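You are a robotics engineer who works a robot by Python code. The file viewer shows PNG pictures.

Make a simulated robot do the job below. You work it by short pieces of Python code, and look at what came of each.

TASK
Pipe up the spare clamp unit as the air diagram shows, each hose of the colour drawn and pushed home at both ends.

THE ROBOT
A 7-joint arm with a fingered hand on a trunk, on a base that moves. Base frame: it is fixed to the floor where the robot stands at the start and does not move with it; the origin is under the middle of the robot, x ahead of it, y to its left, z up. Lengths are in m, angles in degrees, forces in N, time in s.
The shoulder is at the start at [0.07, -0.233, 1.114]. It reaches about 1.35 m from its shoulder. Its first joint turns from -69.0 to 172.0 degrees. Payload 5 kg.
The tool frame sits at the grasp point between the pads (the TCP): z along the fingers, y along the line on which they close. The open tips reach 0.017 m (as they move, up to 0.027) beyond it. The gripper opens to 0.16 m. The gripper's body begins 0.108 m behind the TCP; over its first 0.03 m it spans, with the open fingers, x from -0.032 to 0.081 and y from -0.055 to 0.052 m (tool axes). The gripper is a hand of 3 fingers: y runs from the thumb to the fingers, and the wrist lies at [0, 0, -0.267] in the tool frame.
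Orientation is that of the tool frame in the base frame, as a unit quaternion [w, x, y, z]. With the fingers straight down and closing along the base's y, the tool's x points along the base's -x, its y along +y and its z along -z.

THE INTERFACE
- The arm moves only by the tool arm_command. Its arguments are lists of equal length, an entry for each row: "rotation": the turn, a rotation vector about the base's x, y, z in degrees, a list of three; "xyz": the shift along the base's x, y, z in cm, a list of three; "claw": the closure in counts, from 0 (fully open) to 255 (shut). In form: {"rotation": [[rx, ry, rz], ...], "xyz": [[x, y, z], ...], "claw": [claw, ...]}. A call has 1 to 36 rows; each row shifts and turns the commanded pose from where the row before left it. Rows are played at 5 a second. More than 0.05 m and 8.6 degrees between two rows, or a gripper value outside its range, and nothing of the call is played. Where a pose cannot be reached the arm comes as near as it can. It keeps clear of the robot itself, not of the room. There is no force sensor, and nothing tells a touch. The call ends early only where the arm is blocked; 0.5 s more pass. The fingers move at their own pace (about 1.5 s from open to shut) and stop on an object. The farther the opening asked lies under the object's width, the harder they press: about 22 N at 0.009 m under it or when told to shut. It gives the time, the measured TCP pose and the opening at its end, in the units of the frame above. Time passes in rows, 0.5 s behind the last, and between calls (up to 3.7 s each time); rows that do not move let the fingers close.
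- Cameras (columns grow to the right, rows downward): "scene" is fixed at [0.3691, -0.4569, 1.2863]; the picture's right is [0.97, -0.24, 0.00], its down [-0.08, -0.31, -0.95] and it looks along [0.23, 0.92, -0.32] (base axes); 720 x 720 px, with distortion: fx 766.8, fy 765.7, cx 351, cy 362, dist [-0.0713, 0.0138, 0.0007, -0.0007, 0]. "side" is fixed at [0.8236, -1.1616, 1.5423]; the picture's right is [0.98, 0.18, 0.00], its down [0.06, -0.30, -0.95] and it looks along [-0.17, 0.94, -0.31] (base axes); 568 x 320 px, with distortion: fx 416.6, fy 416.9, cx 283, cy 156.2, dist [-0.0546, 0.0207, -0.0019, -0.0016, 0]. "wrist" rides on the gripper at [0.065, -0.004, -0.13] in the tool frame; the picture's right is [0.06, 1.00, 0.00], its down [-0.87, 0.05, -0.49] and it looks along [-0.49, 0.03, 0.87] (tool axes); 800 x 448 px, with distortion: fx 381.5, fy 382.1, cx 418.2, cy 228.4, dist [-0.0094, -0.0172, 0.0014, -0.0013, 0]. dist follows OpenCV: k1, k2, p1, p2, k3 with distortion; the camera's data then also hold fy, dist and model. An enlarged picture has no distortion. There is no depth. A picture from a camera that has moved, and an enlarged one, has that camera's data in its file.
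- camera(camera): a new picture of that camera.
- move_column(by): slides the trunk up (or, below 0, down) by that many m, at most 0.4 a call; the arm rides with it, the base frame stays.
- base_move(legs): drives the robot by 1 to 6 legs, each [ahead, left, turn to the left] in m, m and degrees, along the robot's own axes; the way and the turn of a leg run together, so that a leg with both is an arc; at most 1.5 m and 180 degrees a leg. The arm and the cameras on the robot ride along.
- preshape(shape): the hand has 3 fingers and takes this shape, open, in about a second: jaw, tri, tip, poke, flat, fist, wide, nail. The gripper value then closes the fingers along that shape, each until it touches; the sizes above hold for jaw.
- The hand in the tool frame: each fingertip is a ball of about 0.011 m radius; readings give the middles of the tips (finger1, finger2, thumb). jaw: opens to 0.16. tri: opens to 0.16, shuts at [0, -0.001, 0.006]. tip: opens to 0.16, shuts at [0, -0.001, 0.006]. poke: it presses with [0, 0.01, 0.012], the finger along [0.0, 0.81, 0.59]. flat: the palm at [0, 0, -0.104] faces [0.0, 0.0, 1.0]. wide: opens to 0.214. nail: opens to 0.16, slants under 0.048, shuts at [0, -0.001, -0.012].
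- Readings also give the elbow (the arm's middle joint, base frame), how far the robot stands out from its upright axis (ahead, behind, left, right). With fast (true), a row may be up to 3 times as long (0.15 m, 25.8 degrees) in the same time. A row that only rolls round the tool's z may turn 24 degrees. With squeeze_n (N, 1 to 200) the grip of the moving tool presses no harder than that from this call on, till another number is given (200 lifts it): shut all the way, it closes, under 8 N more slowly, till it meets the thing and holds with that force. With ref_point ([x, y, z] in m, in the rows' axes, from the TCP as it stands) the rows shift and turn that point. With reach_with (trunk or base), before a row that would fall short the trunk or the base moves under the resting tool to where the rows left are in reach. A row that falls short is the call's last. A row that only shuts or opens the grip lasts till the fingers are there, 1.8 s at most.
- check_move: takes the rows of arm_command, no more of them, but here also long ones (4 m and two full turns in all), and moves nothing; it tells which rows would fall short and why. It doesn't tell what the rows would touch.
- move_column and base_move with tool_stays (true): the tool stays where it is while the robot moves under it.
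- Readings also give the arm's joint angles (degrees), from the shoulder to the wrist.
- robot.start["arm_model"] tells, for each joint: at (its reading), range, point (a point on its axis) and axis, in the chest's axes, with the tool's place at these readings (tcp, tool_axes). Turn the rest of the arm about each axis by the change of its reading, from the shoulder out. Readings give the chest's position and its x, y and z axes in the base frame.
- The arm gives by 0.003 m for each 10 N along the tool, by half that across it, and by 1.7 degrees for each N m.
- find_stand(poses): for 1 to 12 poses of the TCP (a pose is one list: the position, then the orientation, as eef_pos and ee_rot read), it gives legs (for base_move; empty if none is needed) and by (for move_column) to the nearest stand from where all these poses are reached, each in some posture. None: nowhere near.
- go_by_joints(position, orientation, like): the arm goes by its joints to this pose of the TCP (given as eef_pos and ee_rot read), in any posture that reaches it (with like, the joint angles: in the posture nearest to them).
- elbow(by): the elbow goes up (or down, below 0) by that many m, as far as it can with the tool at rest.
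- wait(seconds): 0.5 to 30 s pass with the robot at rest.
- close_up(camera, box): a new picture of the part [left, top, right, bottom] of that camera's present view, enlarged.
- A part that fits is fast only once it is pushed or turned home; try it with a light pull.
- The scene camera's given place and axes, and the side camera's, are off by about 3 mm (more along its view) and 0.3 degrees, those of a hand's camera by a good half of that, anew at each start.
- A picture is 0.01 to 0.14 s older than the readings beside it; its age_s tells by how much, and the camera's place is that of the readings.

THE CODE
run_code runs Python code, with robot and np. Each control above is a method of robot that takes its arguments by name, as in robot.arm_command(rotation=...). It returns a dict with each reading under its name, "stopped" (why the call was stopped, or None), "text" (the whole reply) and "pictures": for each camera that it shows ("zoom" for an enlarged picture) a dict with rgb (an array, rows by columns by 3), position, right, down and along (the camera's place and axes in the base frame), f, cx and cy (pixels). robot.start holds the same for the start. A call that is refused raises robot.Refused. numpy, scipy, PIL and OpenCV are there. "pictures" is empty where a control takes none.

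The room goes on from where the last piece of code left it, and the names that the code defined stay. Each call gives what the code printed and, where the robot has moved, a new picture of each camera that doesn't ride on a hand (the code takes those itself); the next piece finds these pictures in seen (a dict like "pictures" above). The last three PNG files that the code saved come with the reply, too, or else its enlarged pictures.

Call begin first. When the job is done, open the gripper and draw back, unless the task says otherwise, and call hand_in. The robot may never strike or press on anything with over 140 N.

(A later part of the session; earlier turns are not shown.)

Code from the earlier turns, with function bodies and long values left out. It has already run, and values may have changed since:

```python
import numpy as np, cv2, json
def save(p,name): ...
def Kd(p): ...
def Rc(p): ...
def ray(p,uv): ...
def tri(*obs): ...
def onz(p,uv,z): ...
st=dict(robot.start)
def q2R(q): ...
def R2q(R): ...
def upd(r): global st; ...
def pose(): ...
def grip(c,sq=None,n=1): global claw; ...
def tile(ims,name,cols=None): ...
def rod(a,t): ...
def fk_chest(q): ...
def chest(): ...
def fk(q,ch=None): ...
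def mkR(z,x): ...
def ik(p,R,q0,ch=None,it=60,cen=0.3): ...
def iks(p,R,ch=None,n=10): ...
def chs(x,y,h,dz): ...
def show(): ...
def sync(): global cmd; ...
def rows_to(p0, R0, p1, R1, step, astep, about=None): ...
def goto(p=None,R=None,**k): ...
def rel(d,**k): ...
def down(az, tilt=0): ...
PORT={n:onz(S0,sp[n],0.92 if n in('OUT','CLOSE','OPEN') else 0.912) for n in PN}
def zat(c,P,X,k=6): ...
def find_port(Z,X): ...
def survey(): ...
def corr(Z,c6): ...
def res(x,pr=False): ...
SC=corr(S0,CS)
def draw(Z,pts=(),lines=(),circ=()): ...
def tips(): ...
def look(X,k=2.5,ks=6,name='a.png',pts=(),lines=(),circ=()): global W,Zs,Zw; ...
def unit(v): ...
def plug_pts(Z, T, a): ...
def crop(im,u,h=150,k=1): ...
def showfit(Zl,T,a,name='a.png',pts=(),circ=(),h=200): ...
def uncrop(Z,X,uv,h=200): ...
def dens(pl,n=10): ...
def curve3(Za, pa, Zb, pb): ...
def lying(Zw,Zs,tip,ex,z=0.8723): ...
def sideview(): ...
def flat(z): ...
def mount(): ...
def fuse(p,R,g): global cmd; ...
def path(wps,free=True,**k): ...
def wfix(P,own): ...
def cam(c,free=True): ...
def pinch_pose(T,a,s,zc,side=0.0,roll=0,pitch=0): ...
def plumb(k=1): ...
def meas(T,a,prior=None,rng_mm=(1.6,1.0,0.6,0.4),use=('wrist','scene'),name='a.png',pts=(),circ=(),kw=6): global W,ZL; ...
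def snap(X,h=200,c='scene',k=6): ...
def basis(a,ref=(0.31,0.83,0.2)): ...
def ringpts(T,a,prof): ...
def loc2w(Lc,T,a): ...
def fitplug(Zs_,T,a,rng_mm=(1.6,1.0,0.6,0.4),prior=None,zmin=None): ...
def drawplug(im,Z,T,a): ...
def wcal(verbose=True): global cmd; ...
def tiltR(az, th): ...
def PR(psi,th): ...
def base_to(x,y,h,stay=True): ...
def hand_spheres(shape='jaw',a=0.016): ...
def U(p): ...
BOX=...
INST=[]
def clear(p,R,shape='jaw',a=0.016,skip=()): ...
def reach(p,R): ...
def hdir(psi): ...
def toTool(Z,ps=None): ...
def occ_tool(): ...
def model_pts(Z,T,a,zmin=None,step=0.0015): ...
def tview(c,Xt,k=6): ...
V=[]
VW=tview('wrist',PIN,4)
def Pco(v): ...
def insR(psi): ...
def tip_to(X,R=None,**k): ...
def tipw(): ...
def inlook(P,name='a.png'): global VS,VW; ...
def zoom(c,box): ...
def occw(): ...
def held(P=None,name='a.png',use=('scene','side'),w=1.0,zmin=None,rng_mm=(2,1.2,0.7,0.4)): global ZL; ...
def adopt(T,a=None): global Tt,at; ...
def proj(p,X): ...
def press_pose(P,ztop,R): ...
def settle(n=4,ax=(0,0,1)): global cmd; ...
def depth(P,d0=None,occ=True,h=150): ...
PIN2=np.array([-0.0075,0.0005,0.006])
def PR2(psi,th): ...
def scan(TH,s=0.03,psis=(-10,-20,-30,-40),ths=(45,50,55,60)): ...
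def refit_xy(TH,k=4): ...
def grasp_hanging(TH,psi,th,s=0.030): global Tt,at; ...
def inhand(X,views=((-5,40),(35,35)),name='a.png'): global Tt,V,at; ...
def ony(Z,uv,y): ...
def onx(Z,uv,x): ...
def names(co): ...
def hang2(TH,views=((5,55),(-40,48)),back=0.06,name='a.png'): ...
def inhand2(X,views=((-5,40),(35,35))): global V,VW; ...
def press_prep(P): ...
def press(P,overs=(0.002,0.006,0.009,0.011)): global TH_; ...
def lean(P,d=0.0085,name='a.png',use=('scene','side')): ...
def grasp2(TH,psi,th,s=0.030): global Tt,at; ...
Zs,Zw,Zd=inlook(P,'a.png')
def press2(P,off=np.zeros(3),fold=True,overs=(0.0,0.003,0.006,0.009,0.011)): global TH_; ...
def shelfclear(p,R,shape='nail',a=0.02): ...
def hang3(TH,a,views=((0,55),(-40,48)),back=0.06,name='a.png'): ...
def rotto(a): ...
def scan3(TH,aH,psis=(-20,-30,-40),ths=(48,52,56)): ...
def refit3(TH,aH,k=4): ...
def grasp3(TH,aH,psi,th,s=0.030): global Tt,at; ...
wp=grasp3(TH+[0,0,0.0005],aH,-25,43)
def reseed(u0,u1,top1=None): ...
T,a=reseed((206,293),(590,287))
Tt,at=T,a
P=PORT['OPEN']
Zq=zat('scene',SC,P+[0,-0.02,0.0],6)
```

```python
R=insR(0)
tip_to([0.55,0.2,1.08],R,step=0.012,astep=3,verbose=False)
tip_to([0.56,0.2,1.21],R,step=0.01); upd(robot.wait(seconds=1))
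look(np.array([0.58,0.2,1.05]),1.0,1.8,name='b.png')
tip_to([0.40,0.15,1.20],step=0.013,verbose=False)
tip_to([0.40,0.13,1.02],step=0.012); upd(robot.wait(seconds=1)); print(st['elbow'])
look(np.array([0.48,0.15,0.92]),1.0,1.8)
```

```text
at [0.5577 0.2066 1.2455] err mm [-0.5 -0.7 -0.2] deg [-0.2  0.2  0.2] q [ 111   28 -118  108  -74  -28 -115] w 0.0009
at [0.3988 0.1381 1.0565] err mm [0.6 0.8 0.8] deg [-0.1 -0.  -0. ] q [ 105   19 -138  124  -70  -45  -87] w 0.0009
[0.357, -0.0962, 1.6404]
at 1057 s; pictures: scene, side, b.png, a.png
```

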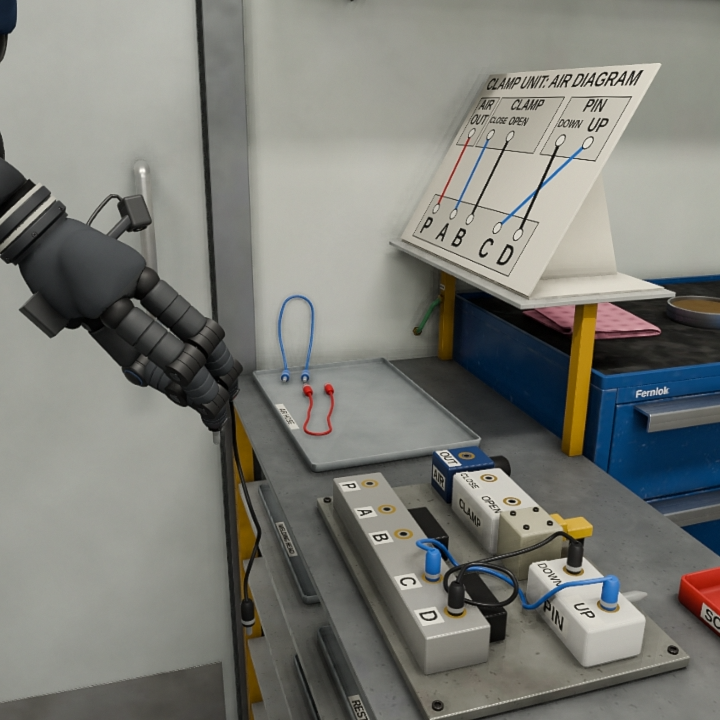

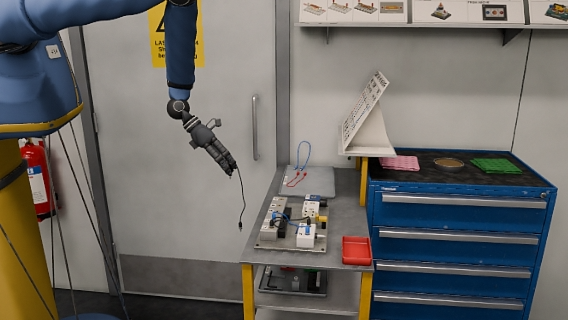

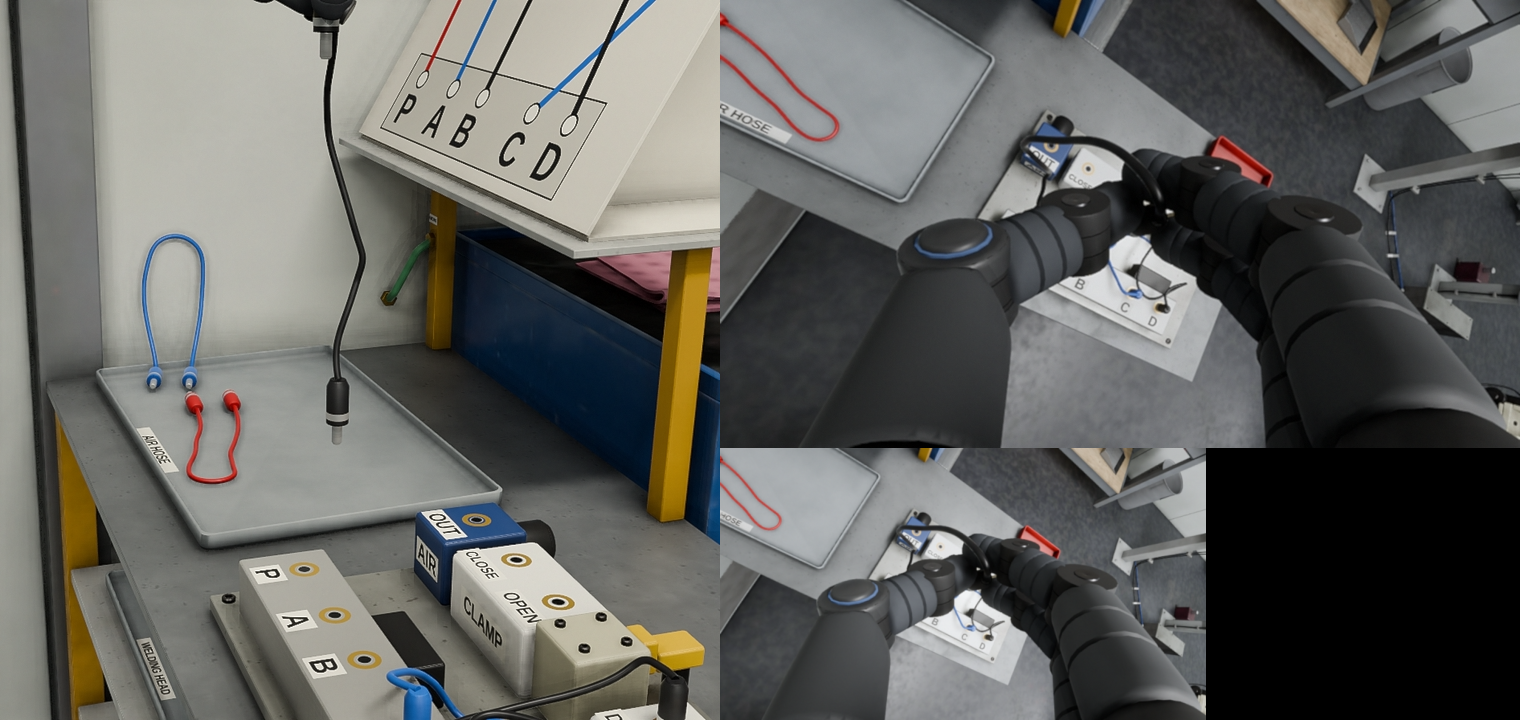

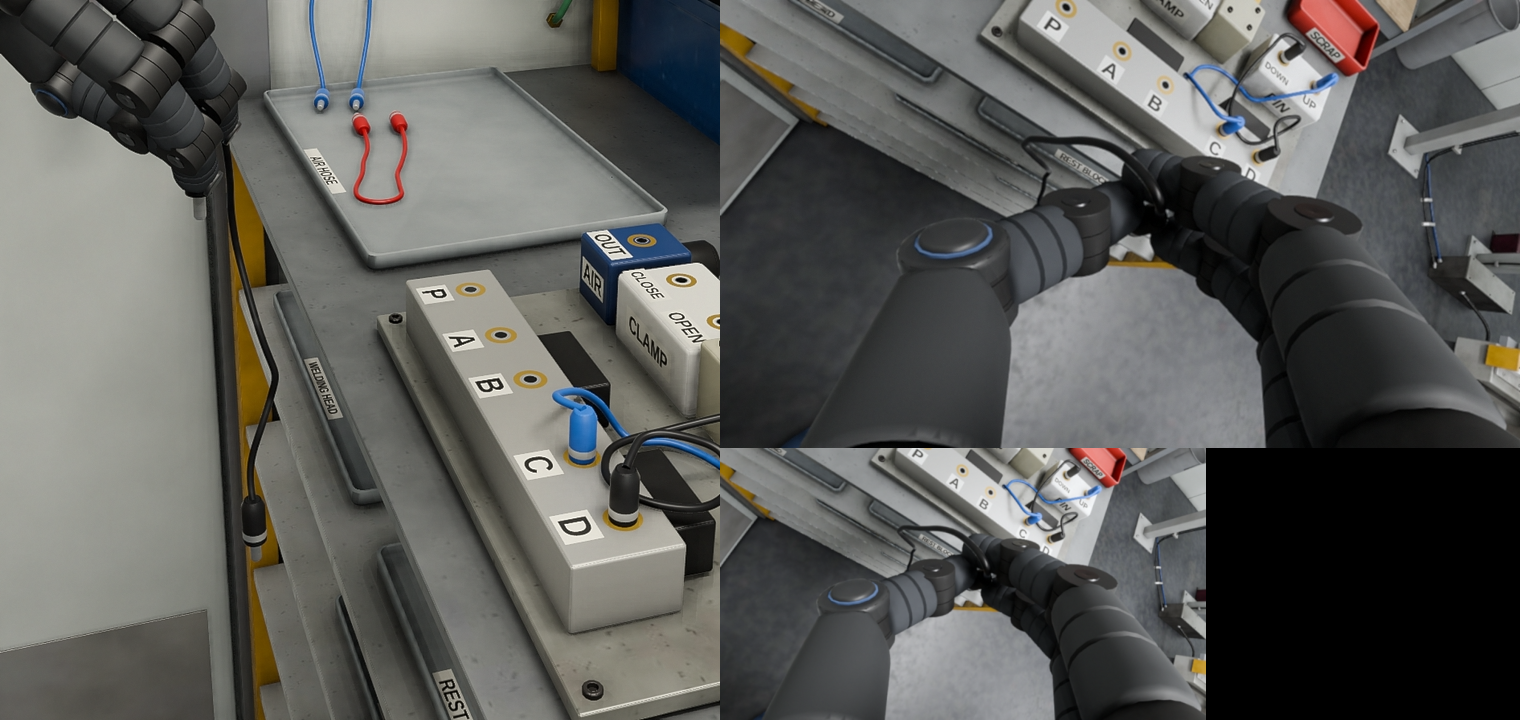

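```python
wps=[[0.47,0.13,0.96],[0.56,0.13,0.95],[0.63,0.14,0.945]]
for X in wps: print(X,{k:float(v) for k,v in clear(np.array(X)-R.apply(Tt),R,a=0.002).items()})
for X in wps: tip_to(X,R,step=0.008,verbose=False)
upd(robot.wait(seconds=0.5))
look(np.array([0.56,0.15,0.90]),1.0,1.8)
```

```text
[0.47, 0.13, 0.96] {'manifold': 89.3, 'top': 112.1, 'C': 114.7}
[0.56, 0.13, 0.95] {'manifold': 52.2, 'C': 57.9, 'plate': 91.7}
[0.63, 0.14, 0.945] {'head': 40.7, 'clamp': 46.2, 'manifold': 58.3}
at 1065 s; pictures: scene, side, a.png
```

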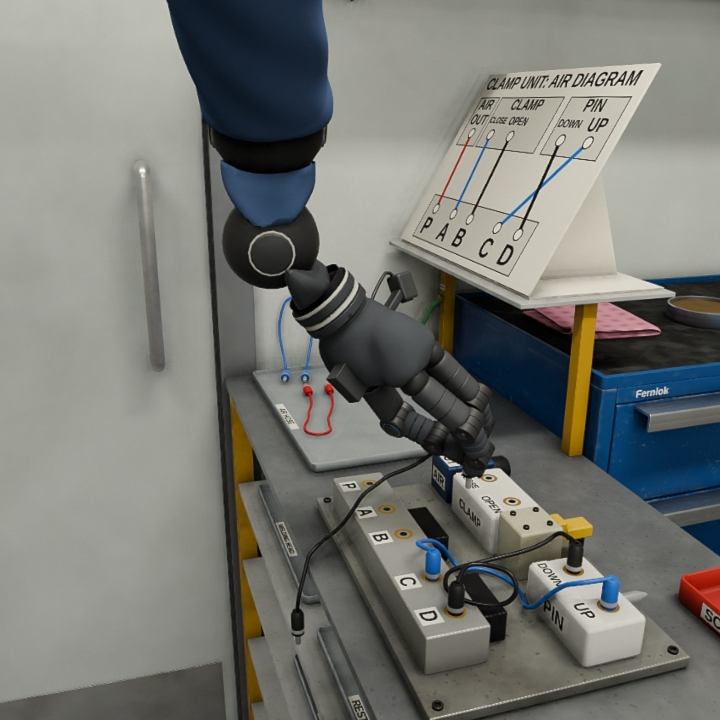

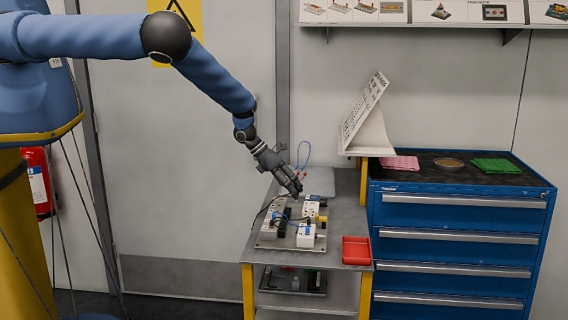

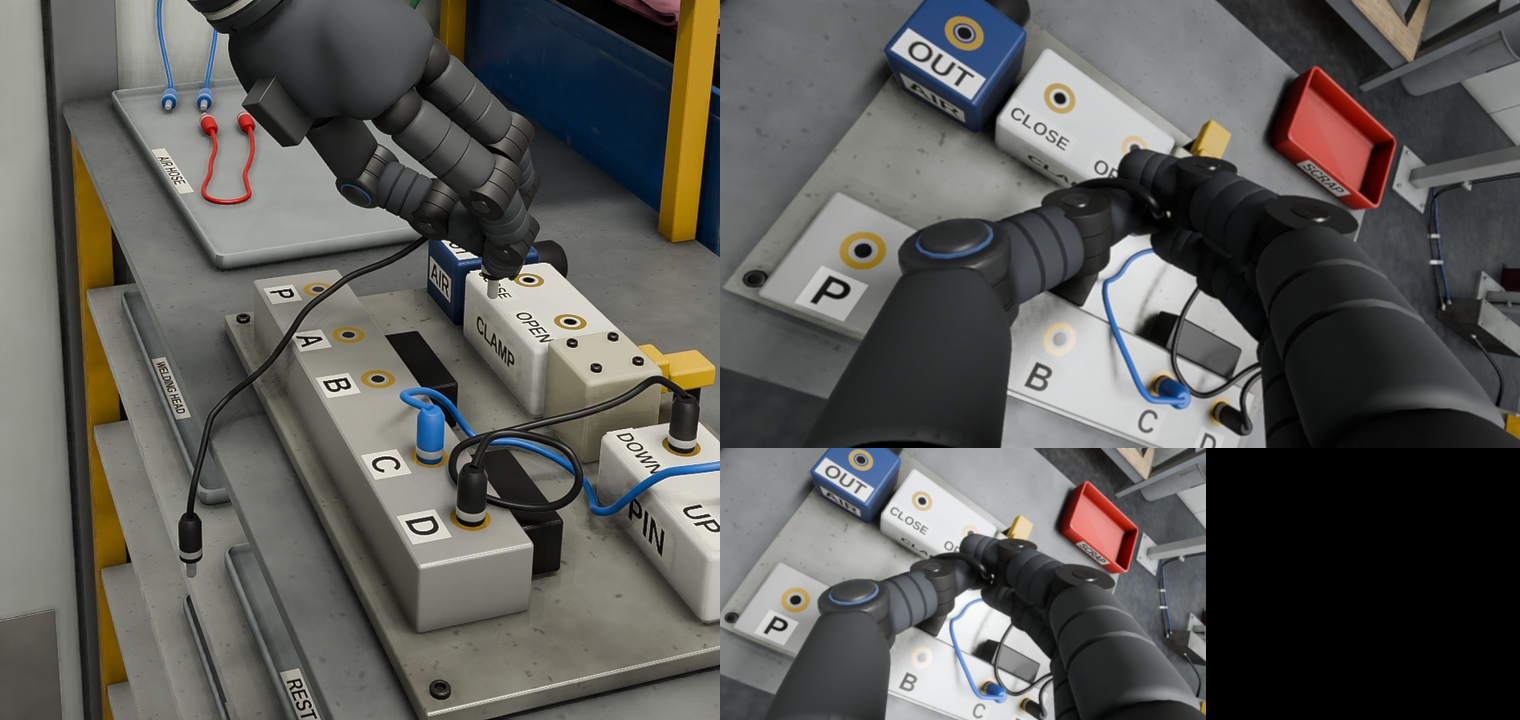

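```python
R=insR(8)
tip_to(P+[-0.01,0,0.022],R,step=0.008,astep=2,verbose=False)
tip_to(P+[0,0,0.005],R,step=0.005); settle(2)
T,a=held(P,name='b.png',use=('scene','side','wrist'),w=2)
adopt(T)
tip_to(P+[0,0,0.002],R,step=0.003,free=False); settle(3)
T,a=held(P,name='a.png',use=('scene','side','wrist'),w=2)
```

```text
at [0.6771 0.1565 0.9586] err mm [-1.9  0.3 -0.4] deg [-0.  -0.1 -0.1] q [  94   32 -128   90  -38  -35 -148] w 0.0007
settle [-0.7  0.5 -1. ] sd [0.7 0.4 0.6]
tip-pred [ 0.1 -1.2  0.4] tip-port [-1.2 -0.6  4.2] lean deg [0.5 2.4]
at [0.6783 0.1566 0.9578] err mm [-0.7 -0.8  2.1] deg [-0.  -0.   0.1] q [  94   32 -128   89  -37  -34 -149] w 0.0007
settle [-0.3 -1.3  1. ] sd [0.4 0.5 1.1]
tip-pred [ 0.3  0.6 -0.5] tip-port [ 0.  -0.7  3.1] lean deg [-0.4  0.4]
at 1070 s; pictures: scene, side, b.png, a.png
```

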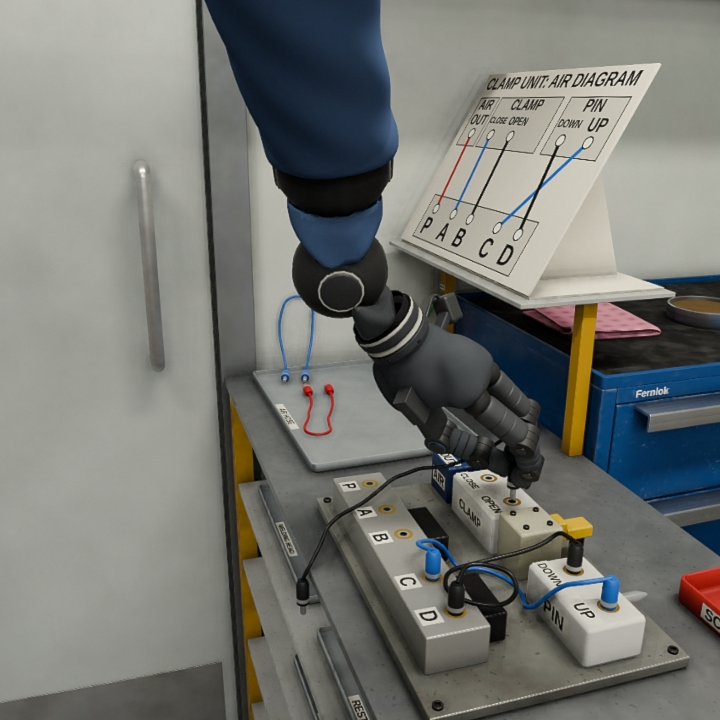

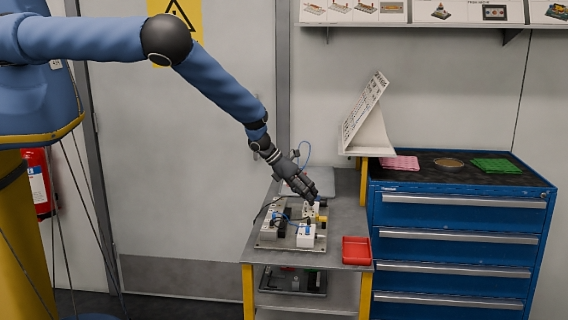

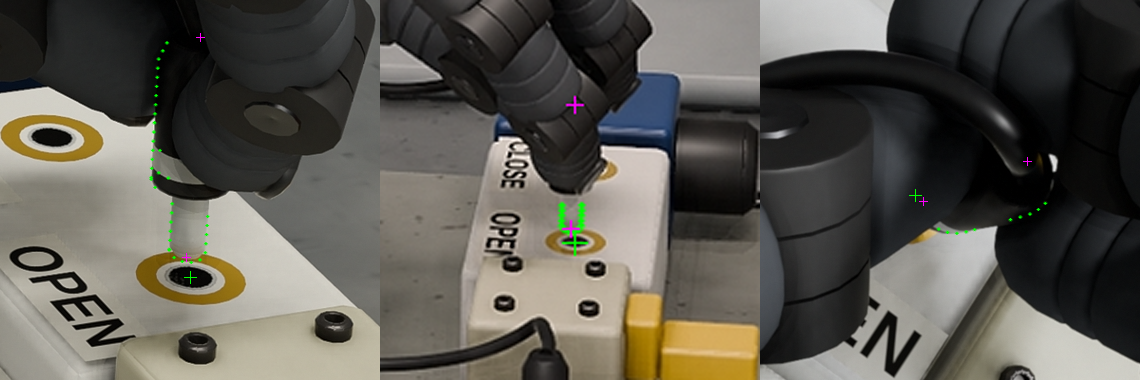

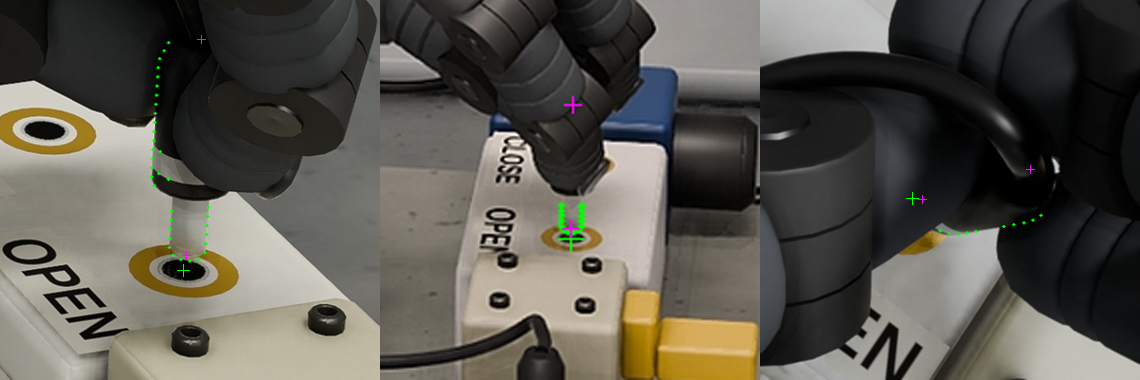

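```python
def pushin(P,last=-0.0105):
    tip_to(P+[0,0,0.0003],step=0.002,free=False)
    tip_to(P+[0,0,-0.004],step=0.0015,free=False)
    d,im1=depth(P); ims=[im1]
    if d>0.0018:
        tip_to(P+[0,0,last],step=0.0015,free=False)
        d,im2=depth(P); ims.append(im2)
    print(st['fingertips']); tile(ims,'a.png'); return d
adopt(T); d=pushin(P)
```

```text
at [0.6798 0.1581 0.9539] err mm [ 1.2  1.3 -0.6] deg [-0.   0.  -0.1] q [  94   32 -128   89  -37  -34 -149] w 0.0007
at [0.68   0.1568 0.9496] err mm [ 1.4  0.  -0.6] deg [-0.1  0.1  0. ] q [  93   32 -129   89  -37  -34 -149] w 0.0008
depth 9.6 (score 7.6)
at [0.6784 0.1576 0.9456] err mm [-0.2  0.8  1.9] deg [-0.1  0.   0. ] q [  93   31 -129   88  -36  -35 -149] w 0.0005
depth 8.2 (score 5.0)
[[0.0158, -0.0006, 0.0039], [-0.0153, 0.0156, 0.0064], [-0.0006, -0.0098, 0.0034]]
at 1073 s; pictures: scene, side, a.png
```

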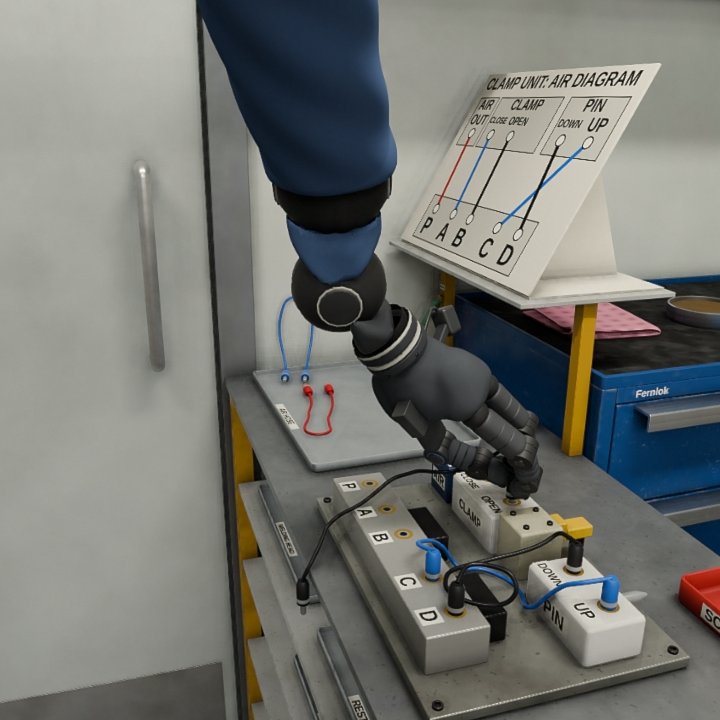

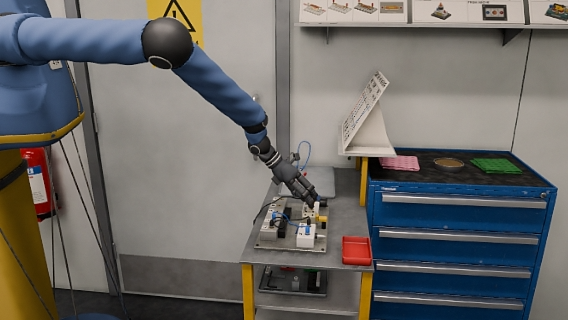

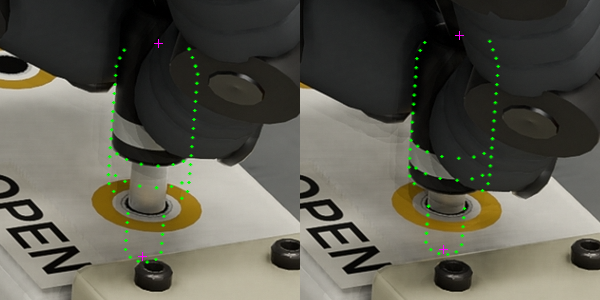

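```python
tip_to(P+[0,0,-0.0085],step=0.002,free=False)
grip(238); grip(226); rel([0,0,0.002],step=0.002,free=False); grip(216)
d,im1=depth(P)
print([np.round((t-P)*1000,1) for t in tips()])
rel([-0.02,0,0.011],step=0.004,free=False)
rel([-0.012,-0.008,0.010],step=0.005,free=False)
d,im2=depth(P)
look(np.array([0.62,0.15,0.92]),1.2,2.5)
```

```text
at [0.6793 0.1569 0.9448] err mm [ 0.7  0.1 -0.9] deg [-0.1  0.   0. ] q [  93   31 -129   88  -36  -35 -149] w 0.0005
at [0.6805 0.1568 0.9473] err mm [ 1.9  0.  -0.4] deg [ 0.1  0.1 -0. ] q [  93   31 -129   89  -37  -35 -149] w 0.0179
depth 7.3 (score 11.3)
[array([20.8,  1.6, 40.4]), array([  5.1, -18.5,  25.7]), array([-13.3,  27.8,  15.8])]
at [0.6593 0.1564 0.9578] err mm [ 0.7 -0.4 -0.9] deg [ 0.1  0.1 -0. ] q [  94   32 -128   92  -39  -36 -147] w 0.0246
at [0.6464 0.1499 0.9688] err mm [-0.2  1.1  0.1] deg [-0.  -0.1  0.1] q [  95   34 -128   95  -40  -37 -147] w 0.0254
depth 7.5 (score 11.9)
at 1080 s; pictures: scene, side, a.png
```

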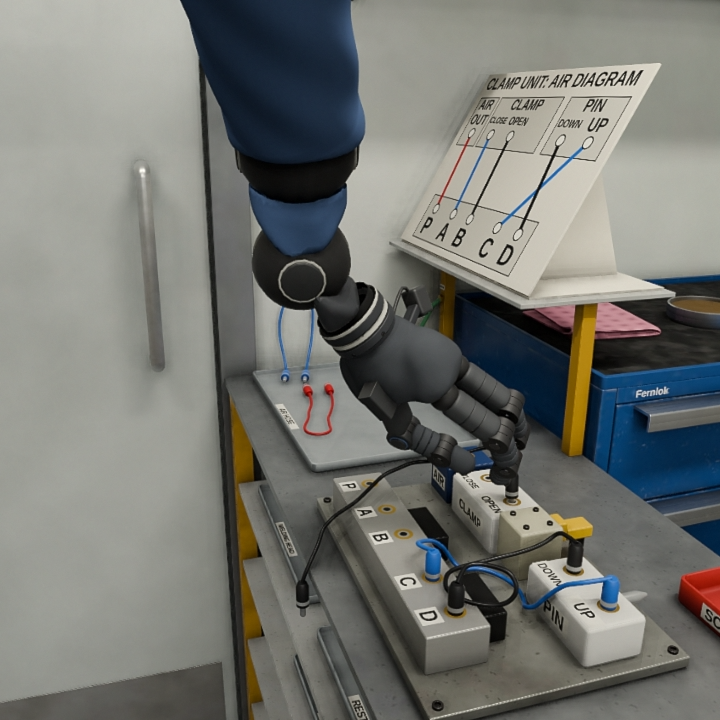

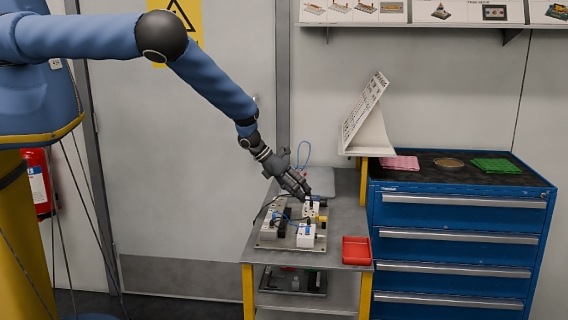

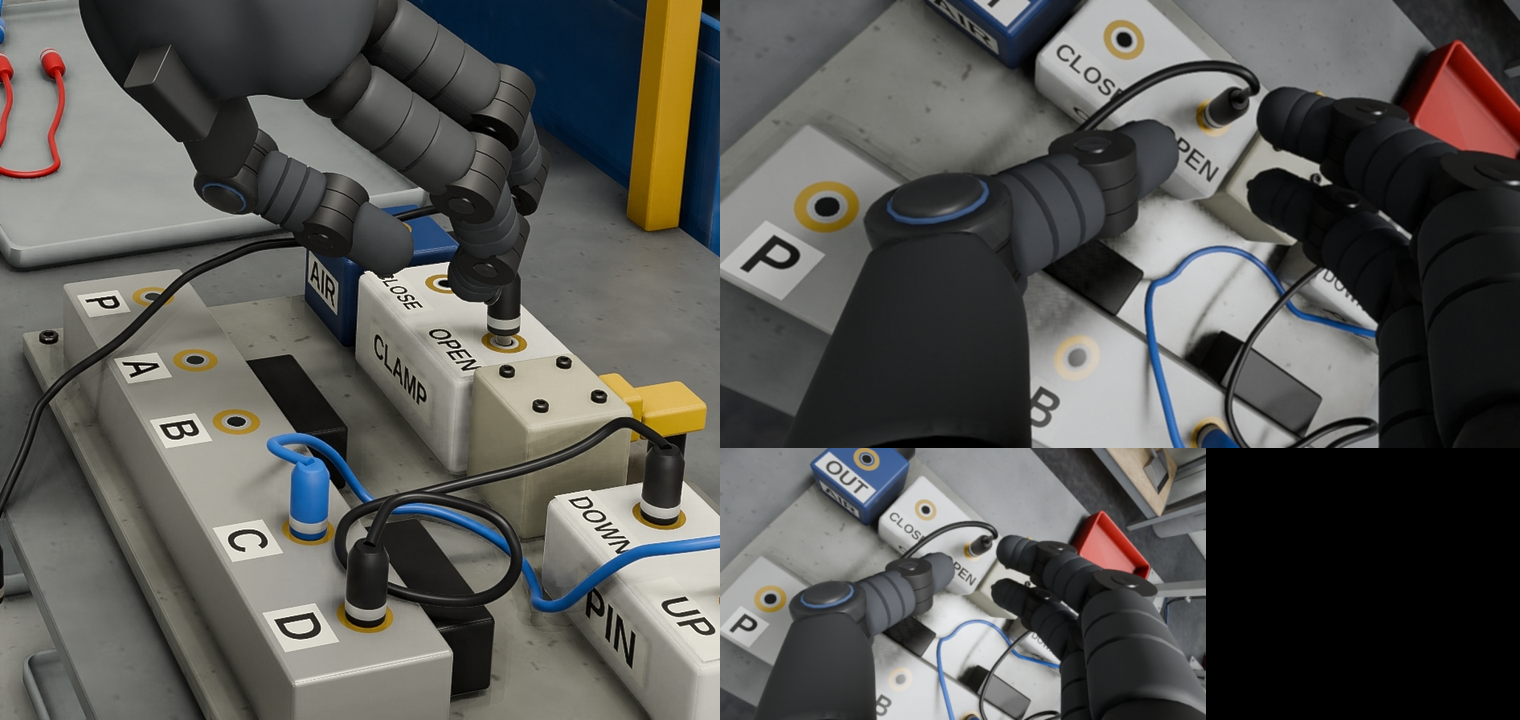

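```python
rel([-0.008,-0.015,0.02],step=0.006)
rel([-0.01,-0.005,0.05],step=0.01)
d,im=depth(P)
press_prep(P)
d=press2(P)
rel([0,0,0.04],step=0.01)
look(np.array([0.58,0.15,0.90]),1.2,2.2)
```

```text
at [0.6393 0.1349 0.9878] err mm [ 0.7  1.2 -0.8] deg [ 0.1  0.1 -0.1] q [  97   35 -129   97  -40  -38 -146] w 0.0246
at [0.6302 0.1299 1.0391] err mm [1.4 0.8 0.8] deg [ 0.   0.1 -0. ] q [ 100   37 -128  101  -44  -37 -144] w 0.0246
depth 7.5 (score 12.1)
at [0.6826 0.1474 0.9824] err mm [0.6 1.4 0.4] deg [0.1 0.2 0.3] q [  90   23 -115   55  -69   14 -126] w 0.0
settle [ 0.6 -0.   0. ] sd [0.3 0.8 0.6]
[[0.0153, 0.0033, 0.005], [-0.0155, 0.0038, 0.003], [0.0011, -0.0049, 0.0018]]
lean [ 6.3 -2.9] depth 7.6 top off [ 4.1 -1.9]
at [0.682  0.144  0.9654] err mm [ 1.2 -0.3  3.4] deg [ 0.1 -0.1  0. ] q [  88   23 -115   54  -68   13 -126] w 0.0
depth 7.3 (score 12.6)
lean [2.  1.1] depth 7.8 top off [1.3 0.7]
at [0.6798 0.1443 0.9626] err mm [-1.  -0.   3.6] deg [ 0.1 -0.1  0. ] q [  88   23 -115   54  -68   13 -126] w 0.0
depth 8.6 (score 12.7)
lean [2.  1.3] depth 9.1 top off [1.3 0.8]
at [0.6806 0.1457 0.9585] err mm [-0.2  1.4  2.5] deg [ 0.  -0.1  0. ] q [  88   22 -115   54  -68   13 -126] w 0.0
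depth 11.9 (score 12.8)
lean [2.  1.4] depth 12.6 top off [1.3 0.9]
at [0.6803 0.1441 0.9576] err mm [-0.5 -0.2  4.6] deg [ 0.  -0.1  0. ] q [  88   22 -115   53  -67   13 -126] w 0.0
depth 13.3 (score 12.8)
at [0.6798 0.1443 0.9573] err mm [-1.  -0.   5.8] deg [ 0.1 -0.1  0. ] q [  88   22 -115   54  -67   13 -126] w 0.0
at [0.6817 0.1445 1.0022] err mm [0.9 0.2 0.2] deg [ 0.  -0.1  0. ] q [  91   24 -114   56  -70   13 -125] w 0.0
depth 13.5 (score 13.7)
at [0.6804 0.1429 1.0412] err mm [-0.4 -1.4 -0.8] deg [ 0.  -0.1  0. ] q [  93   24 -114   58  -72   14 -125] w 0.0
at 1103 s; pictures: scene, side, b.png, a.png
```

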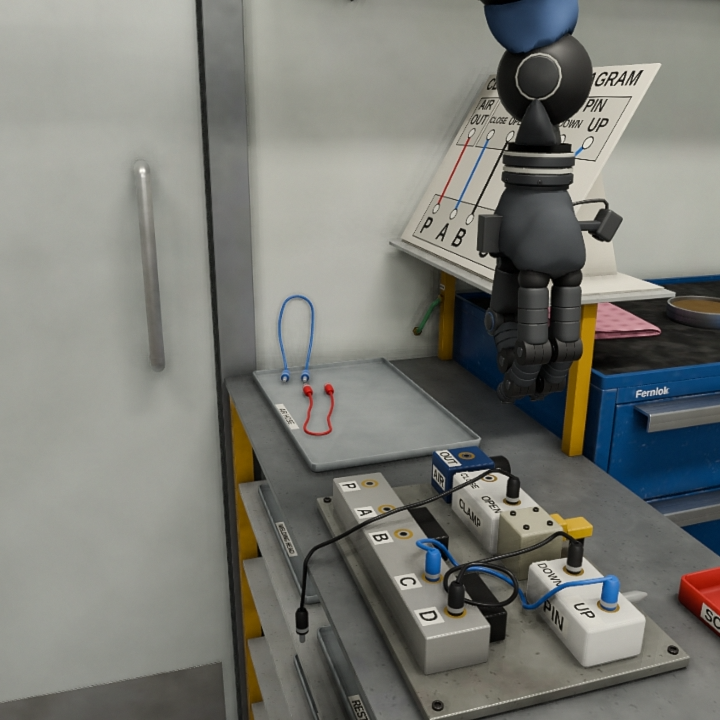

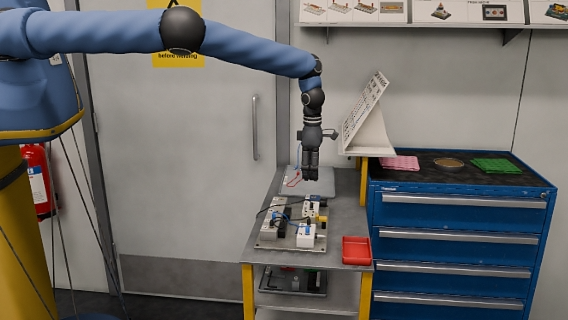

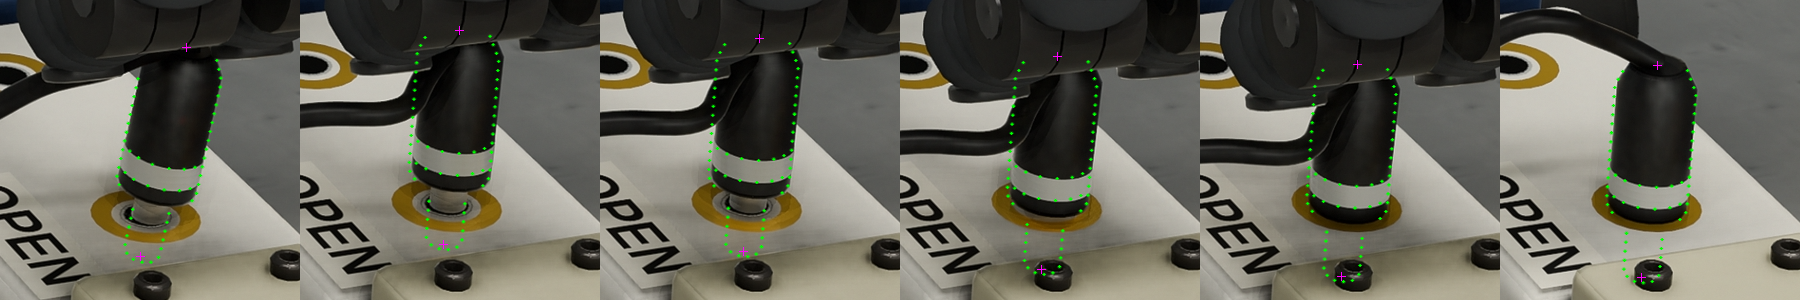

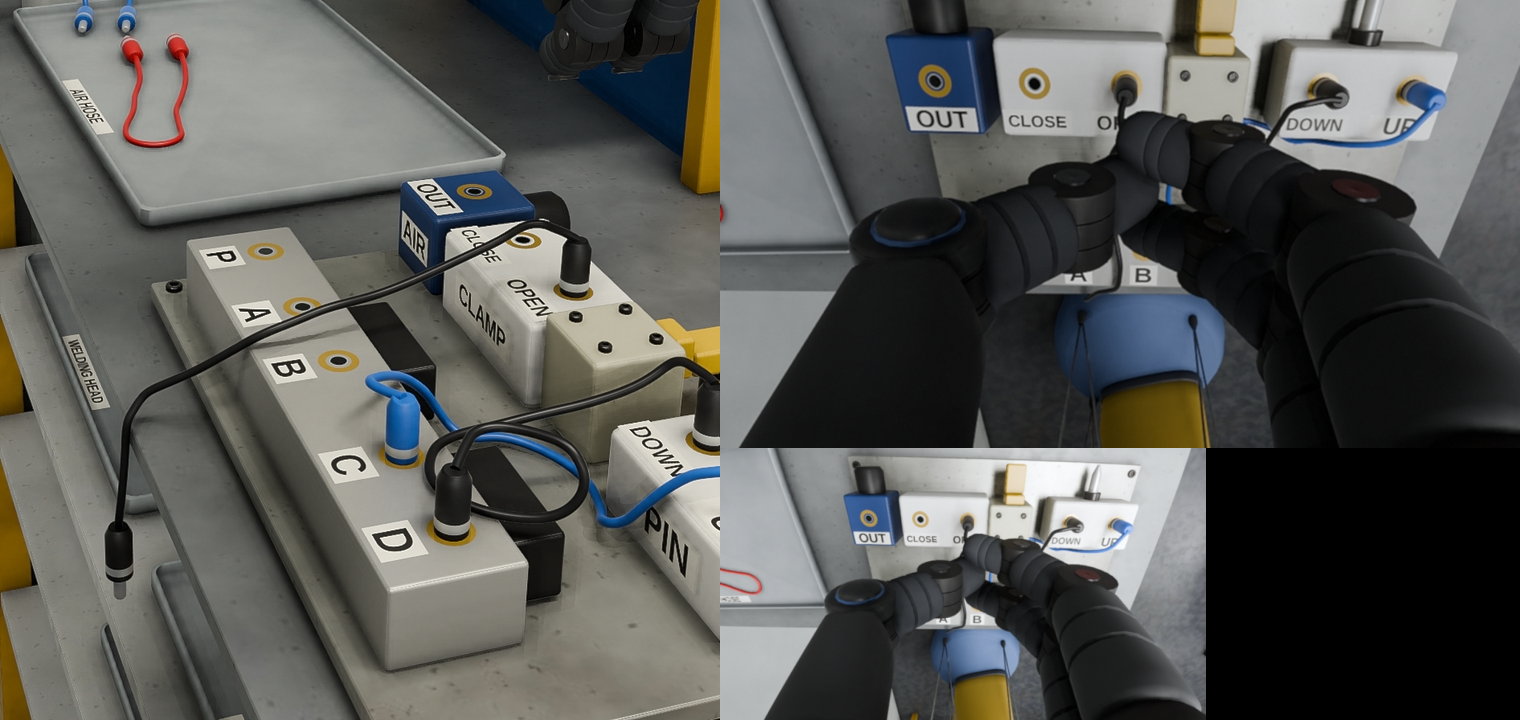

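```python
INST.append('OPEN')
goto([0.60,0.15,1.04],step=0.015)
grip(203)
goto([0.41,0.19,1.0],PR2(-30,48),step=0.02,astep=4)
TH=np.array([0.476,0.165,0.765]); R=PR2(-30,48)
goto(TH+[0,0,0.03]-R.apply(PIN2)-0.085*hdir(-30),R,step=0.02); settle(2)
look(TH+[0,0,0.03],2.0,5,pts=[TH])
```

```text
at [0.6004 0.1508 1.0402] err mm [0.4 0.8 0.2] deg [ 0.  -0.2  0. ] q [  94   30 -112   76  -72    8 -114] w 0.0
at [0.4092 0.1903 1.0006] err mm [-0.8  0.3  0.6] deg [ 0.2 -0.2 -0.3] q [ 101   -6 -144  102  -81  -14  -48] w 0.0337
at [0.4055 0.2107 0.803 ] err mm [ 0.8 -0.7 -0.5] deg [ 0.1 -0.  -0. ] q [  81   -9 -147   80  -78  -23  -54] w 0.0337
settle [ 1.1 -0.5 -1.2] sd [0.3 0.1 0.4]
at 1113 s; pictures: scene, side, a.png
```

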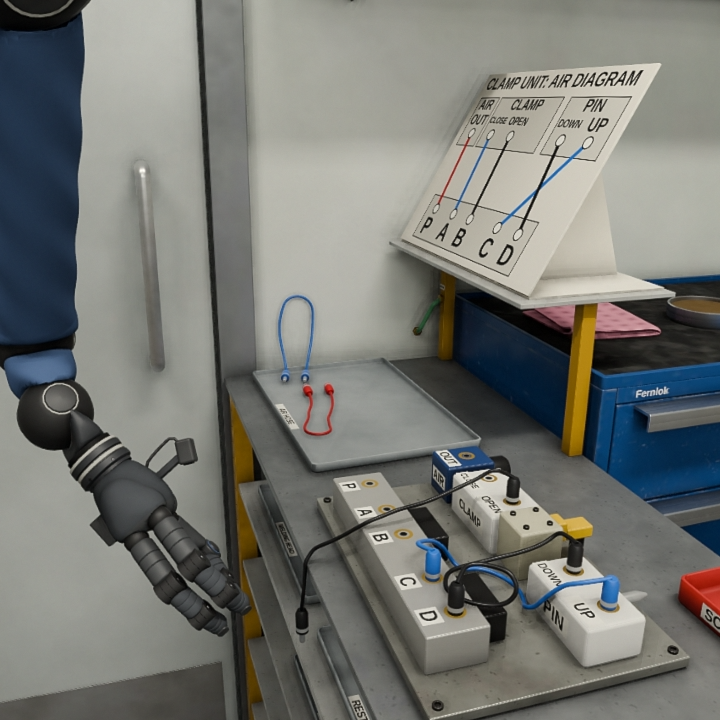

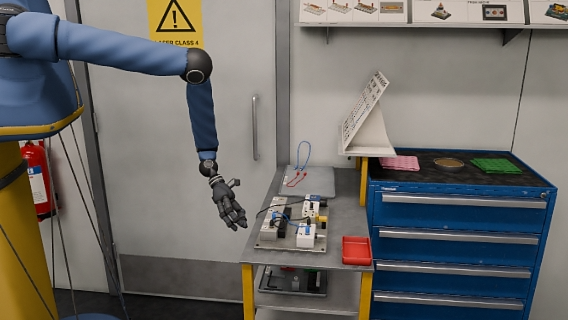

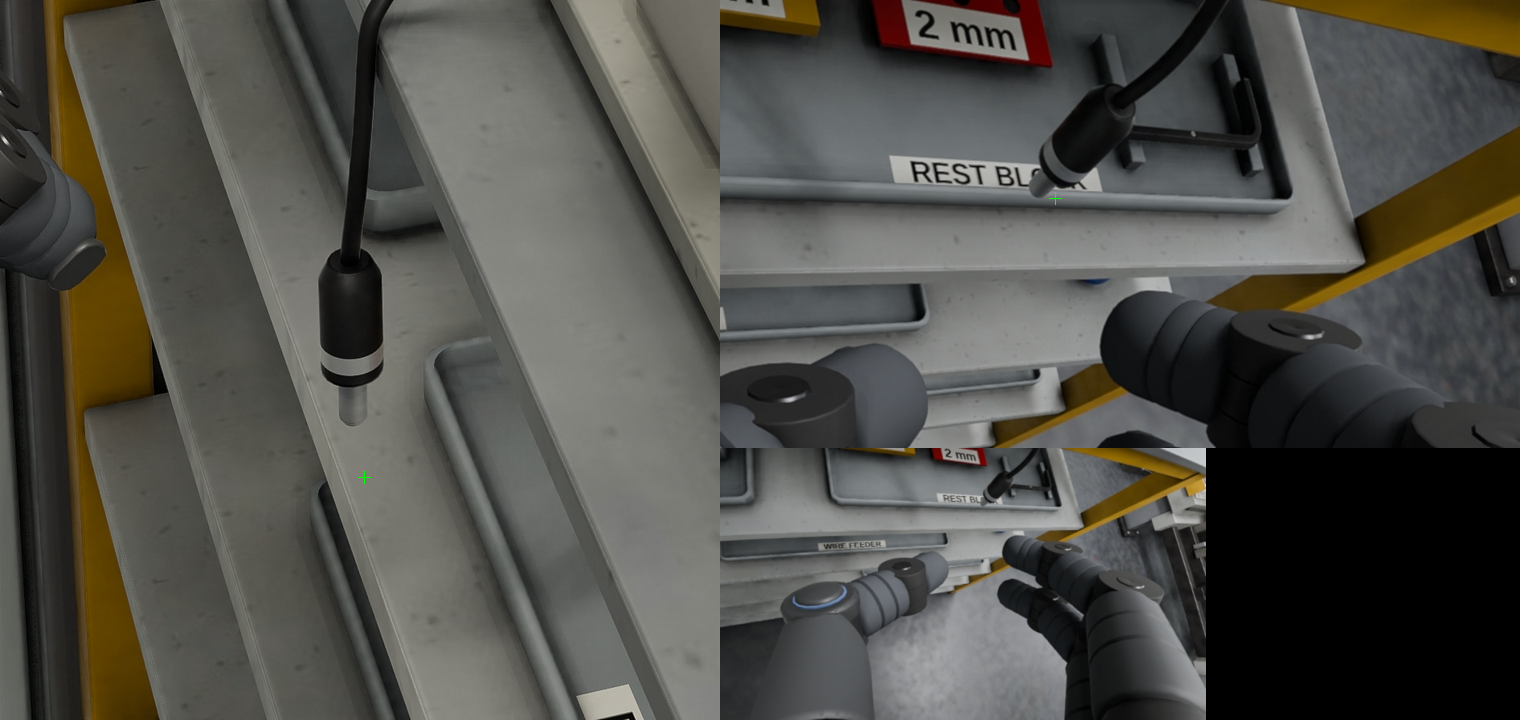

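```python
TH,e=tri((Zs,(353,421)),(Zw,(1040-720,189))); TE,e2=tri((Zs,(351,259)),(Zw,(1121-720,100))); print(TH,TE,e,e2)
TH,aH=hang3(TH,unit(TE-TH),back=0.065)
scan(TH+aH*0.03-[0,0,0.03],psis=(-30,-36,-42,-48),ths=(46,50,54))
```

```text
[0.4749 0.1737 0.7715] [0.4752 0.1745 0.8102] [0.0007 0.0007] [0.001 0.001]
settle [-0.2  0.   1.2] sd [0.2 0.3 0.3]
settle [-0.4 -0.1 -0. ] sd [0.6 0.2 0.5]
hang [0.4748 0.1735 0.7706] [-0.007   0.0039  1.    ] moved [-0.1 -0.2 -1. ]
-30 ['46:rail -10 ok', '50:rail -9 ok', '54:rail -7 ok']
-36 ['46:rail -8 ok', '50:rail -7 ok', '54:rail -5 ok']
-42 ['46:rail -7 ok', '50:rail -4 ok', '54:rail -3 ok']
-48 ['46:rail -9 ok', '50:rail -8 ok', '54:rail -6 ok']
at 1120 s; pictures: scene, side, a.png
```

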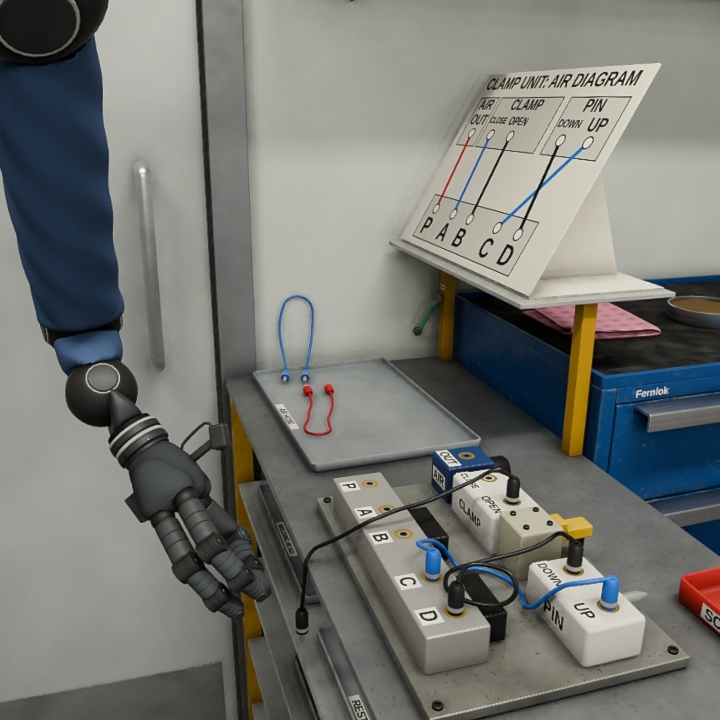

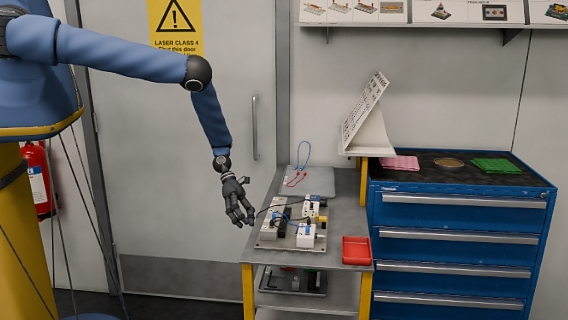

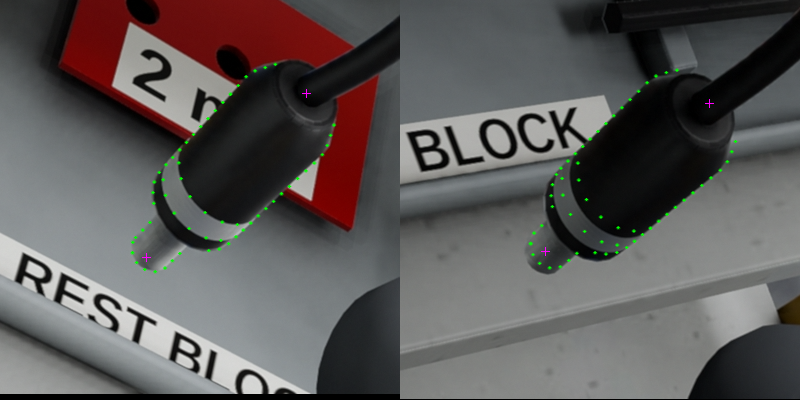

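```python
def worst(p,R,a=0.027,box='rail'):
    c,r=hand_spheres('jaw',a); X=U(p+R.apply(c)); lo,hi=BOX[box]
    d=np.linalg.norm(np.maximum(np.maximum(np.array(lo)-X,X-np.array(hi)),0),axis=1)-r; i=np.argsort(d)[:2]
    return [(np.round(c[k]*1000).tolist(),round(d[k]*1000,1)) for k in i]
for psi in (-38,-42,-46):
  for th in (52,56,60,64):
    R=PR2(psi,th); p=TH+aH*0.029-R.apply(PIN2); print(psi,th,worst(p,R,0.024),reach(p,R))
W=cam('wrist'); save(W['rgb'],'a.png')
```

```text
-38 52 [([15.0, 24.0, 6.0], np.float64(-6.0)), ([15.0, 31.0, 0.0], np.float64(-1.3))] True
-38 56 [([15.0, 24.0, 6.0], np.float64(-4.9)), ([15.0, 31.0, 0.0], np.float64(0.4))] True
-38 60 [([15.0, 24.0, 6.0], np.float64(-3.5)), ([15.0, 31.0, 0.0], np.float64(2.2))] False
-38 64 [([15.0, 24.0, 6.0], np.float64(-2.0)), ([15.0, 31.0, 0.0], np.float64(4.0))] False
-42 52 [([15.0, 24.0, 6.0], np.float64(-4.7)), ([0.0, -59.0, -47.0], np.float64(-0.9))] True
-42 56 [([15.0, 24.0, 6.0], np.float64(-3.6)), ([15.0, 31.0, 0.0], np.float64(1.8))] True
-42 60 [([15.0, 24.0, 6.0], np.float64(-2.3)), ([15.0, 31.0, 0.0], np.float64(3.5))] False
-42 64 [([15.0, 24.0, 6.0], np.float64(-0.9)), ([15.0, 31.0, 0.0], np.float64(5.2))] False
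-46 52 [([0.0, -54.0, -65.0], np.float64(-3.7)), ([15.0, 24.0, 6.0], np.float64(-3.3))] True
-46 56 [([15.0, 24.0, 6.0], np.float64(-2.3)), ([0.0, -54.0, -65.0], np.float64(-1.6))] False
-46 60 [([15.0, 24.0, 6.0], np.float64(-1.1)), ([0.0, -54.0, -65.0], np.float64(1.5))] False
-46 64 [([15.0, 24.0, 6.0], np.float64(0.2)), ([0.0, -54.0, -65.0], np.float64(5.0))] False
at 1120 s; pictures: scene, side, a.png
```

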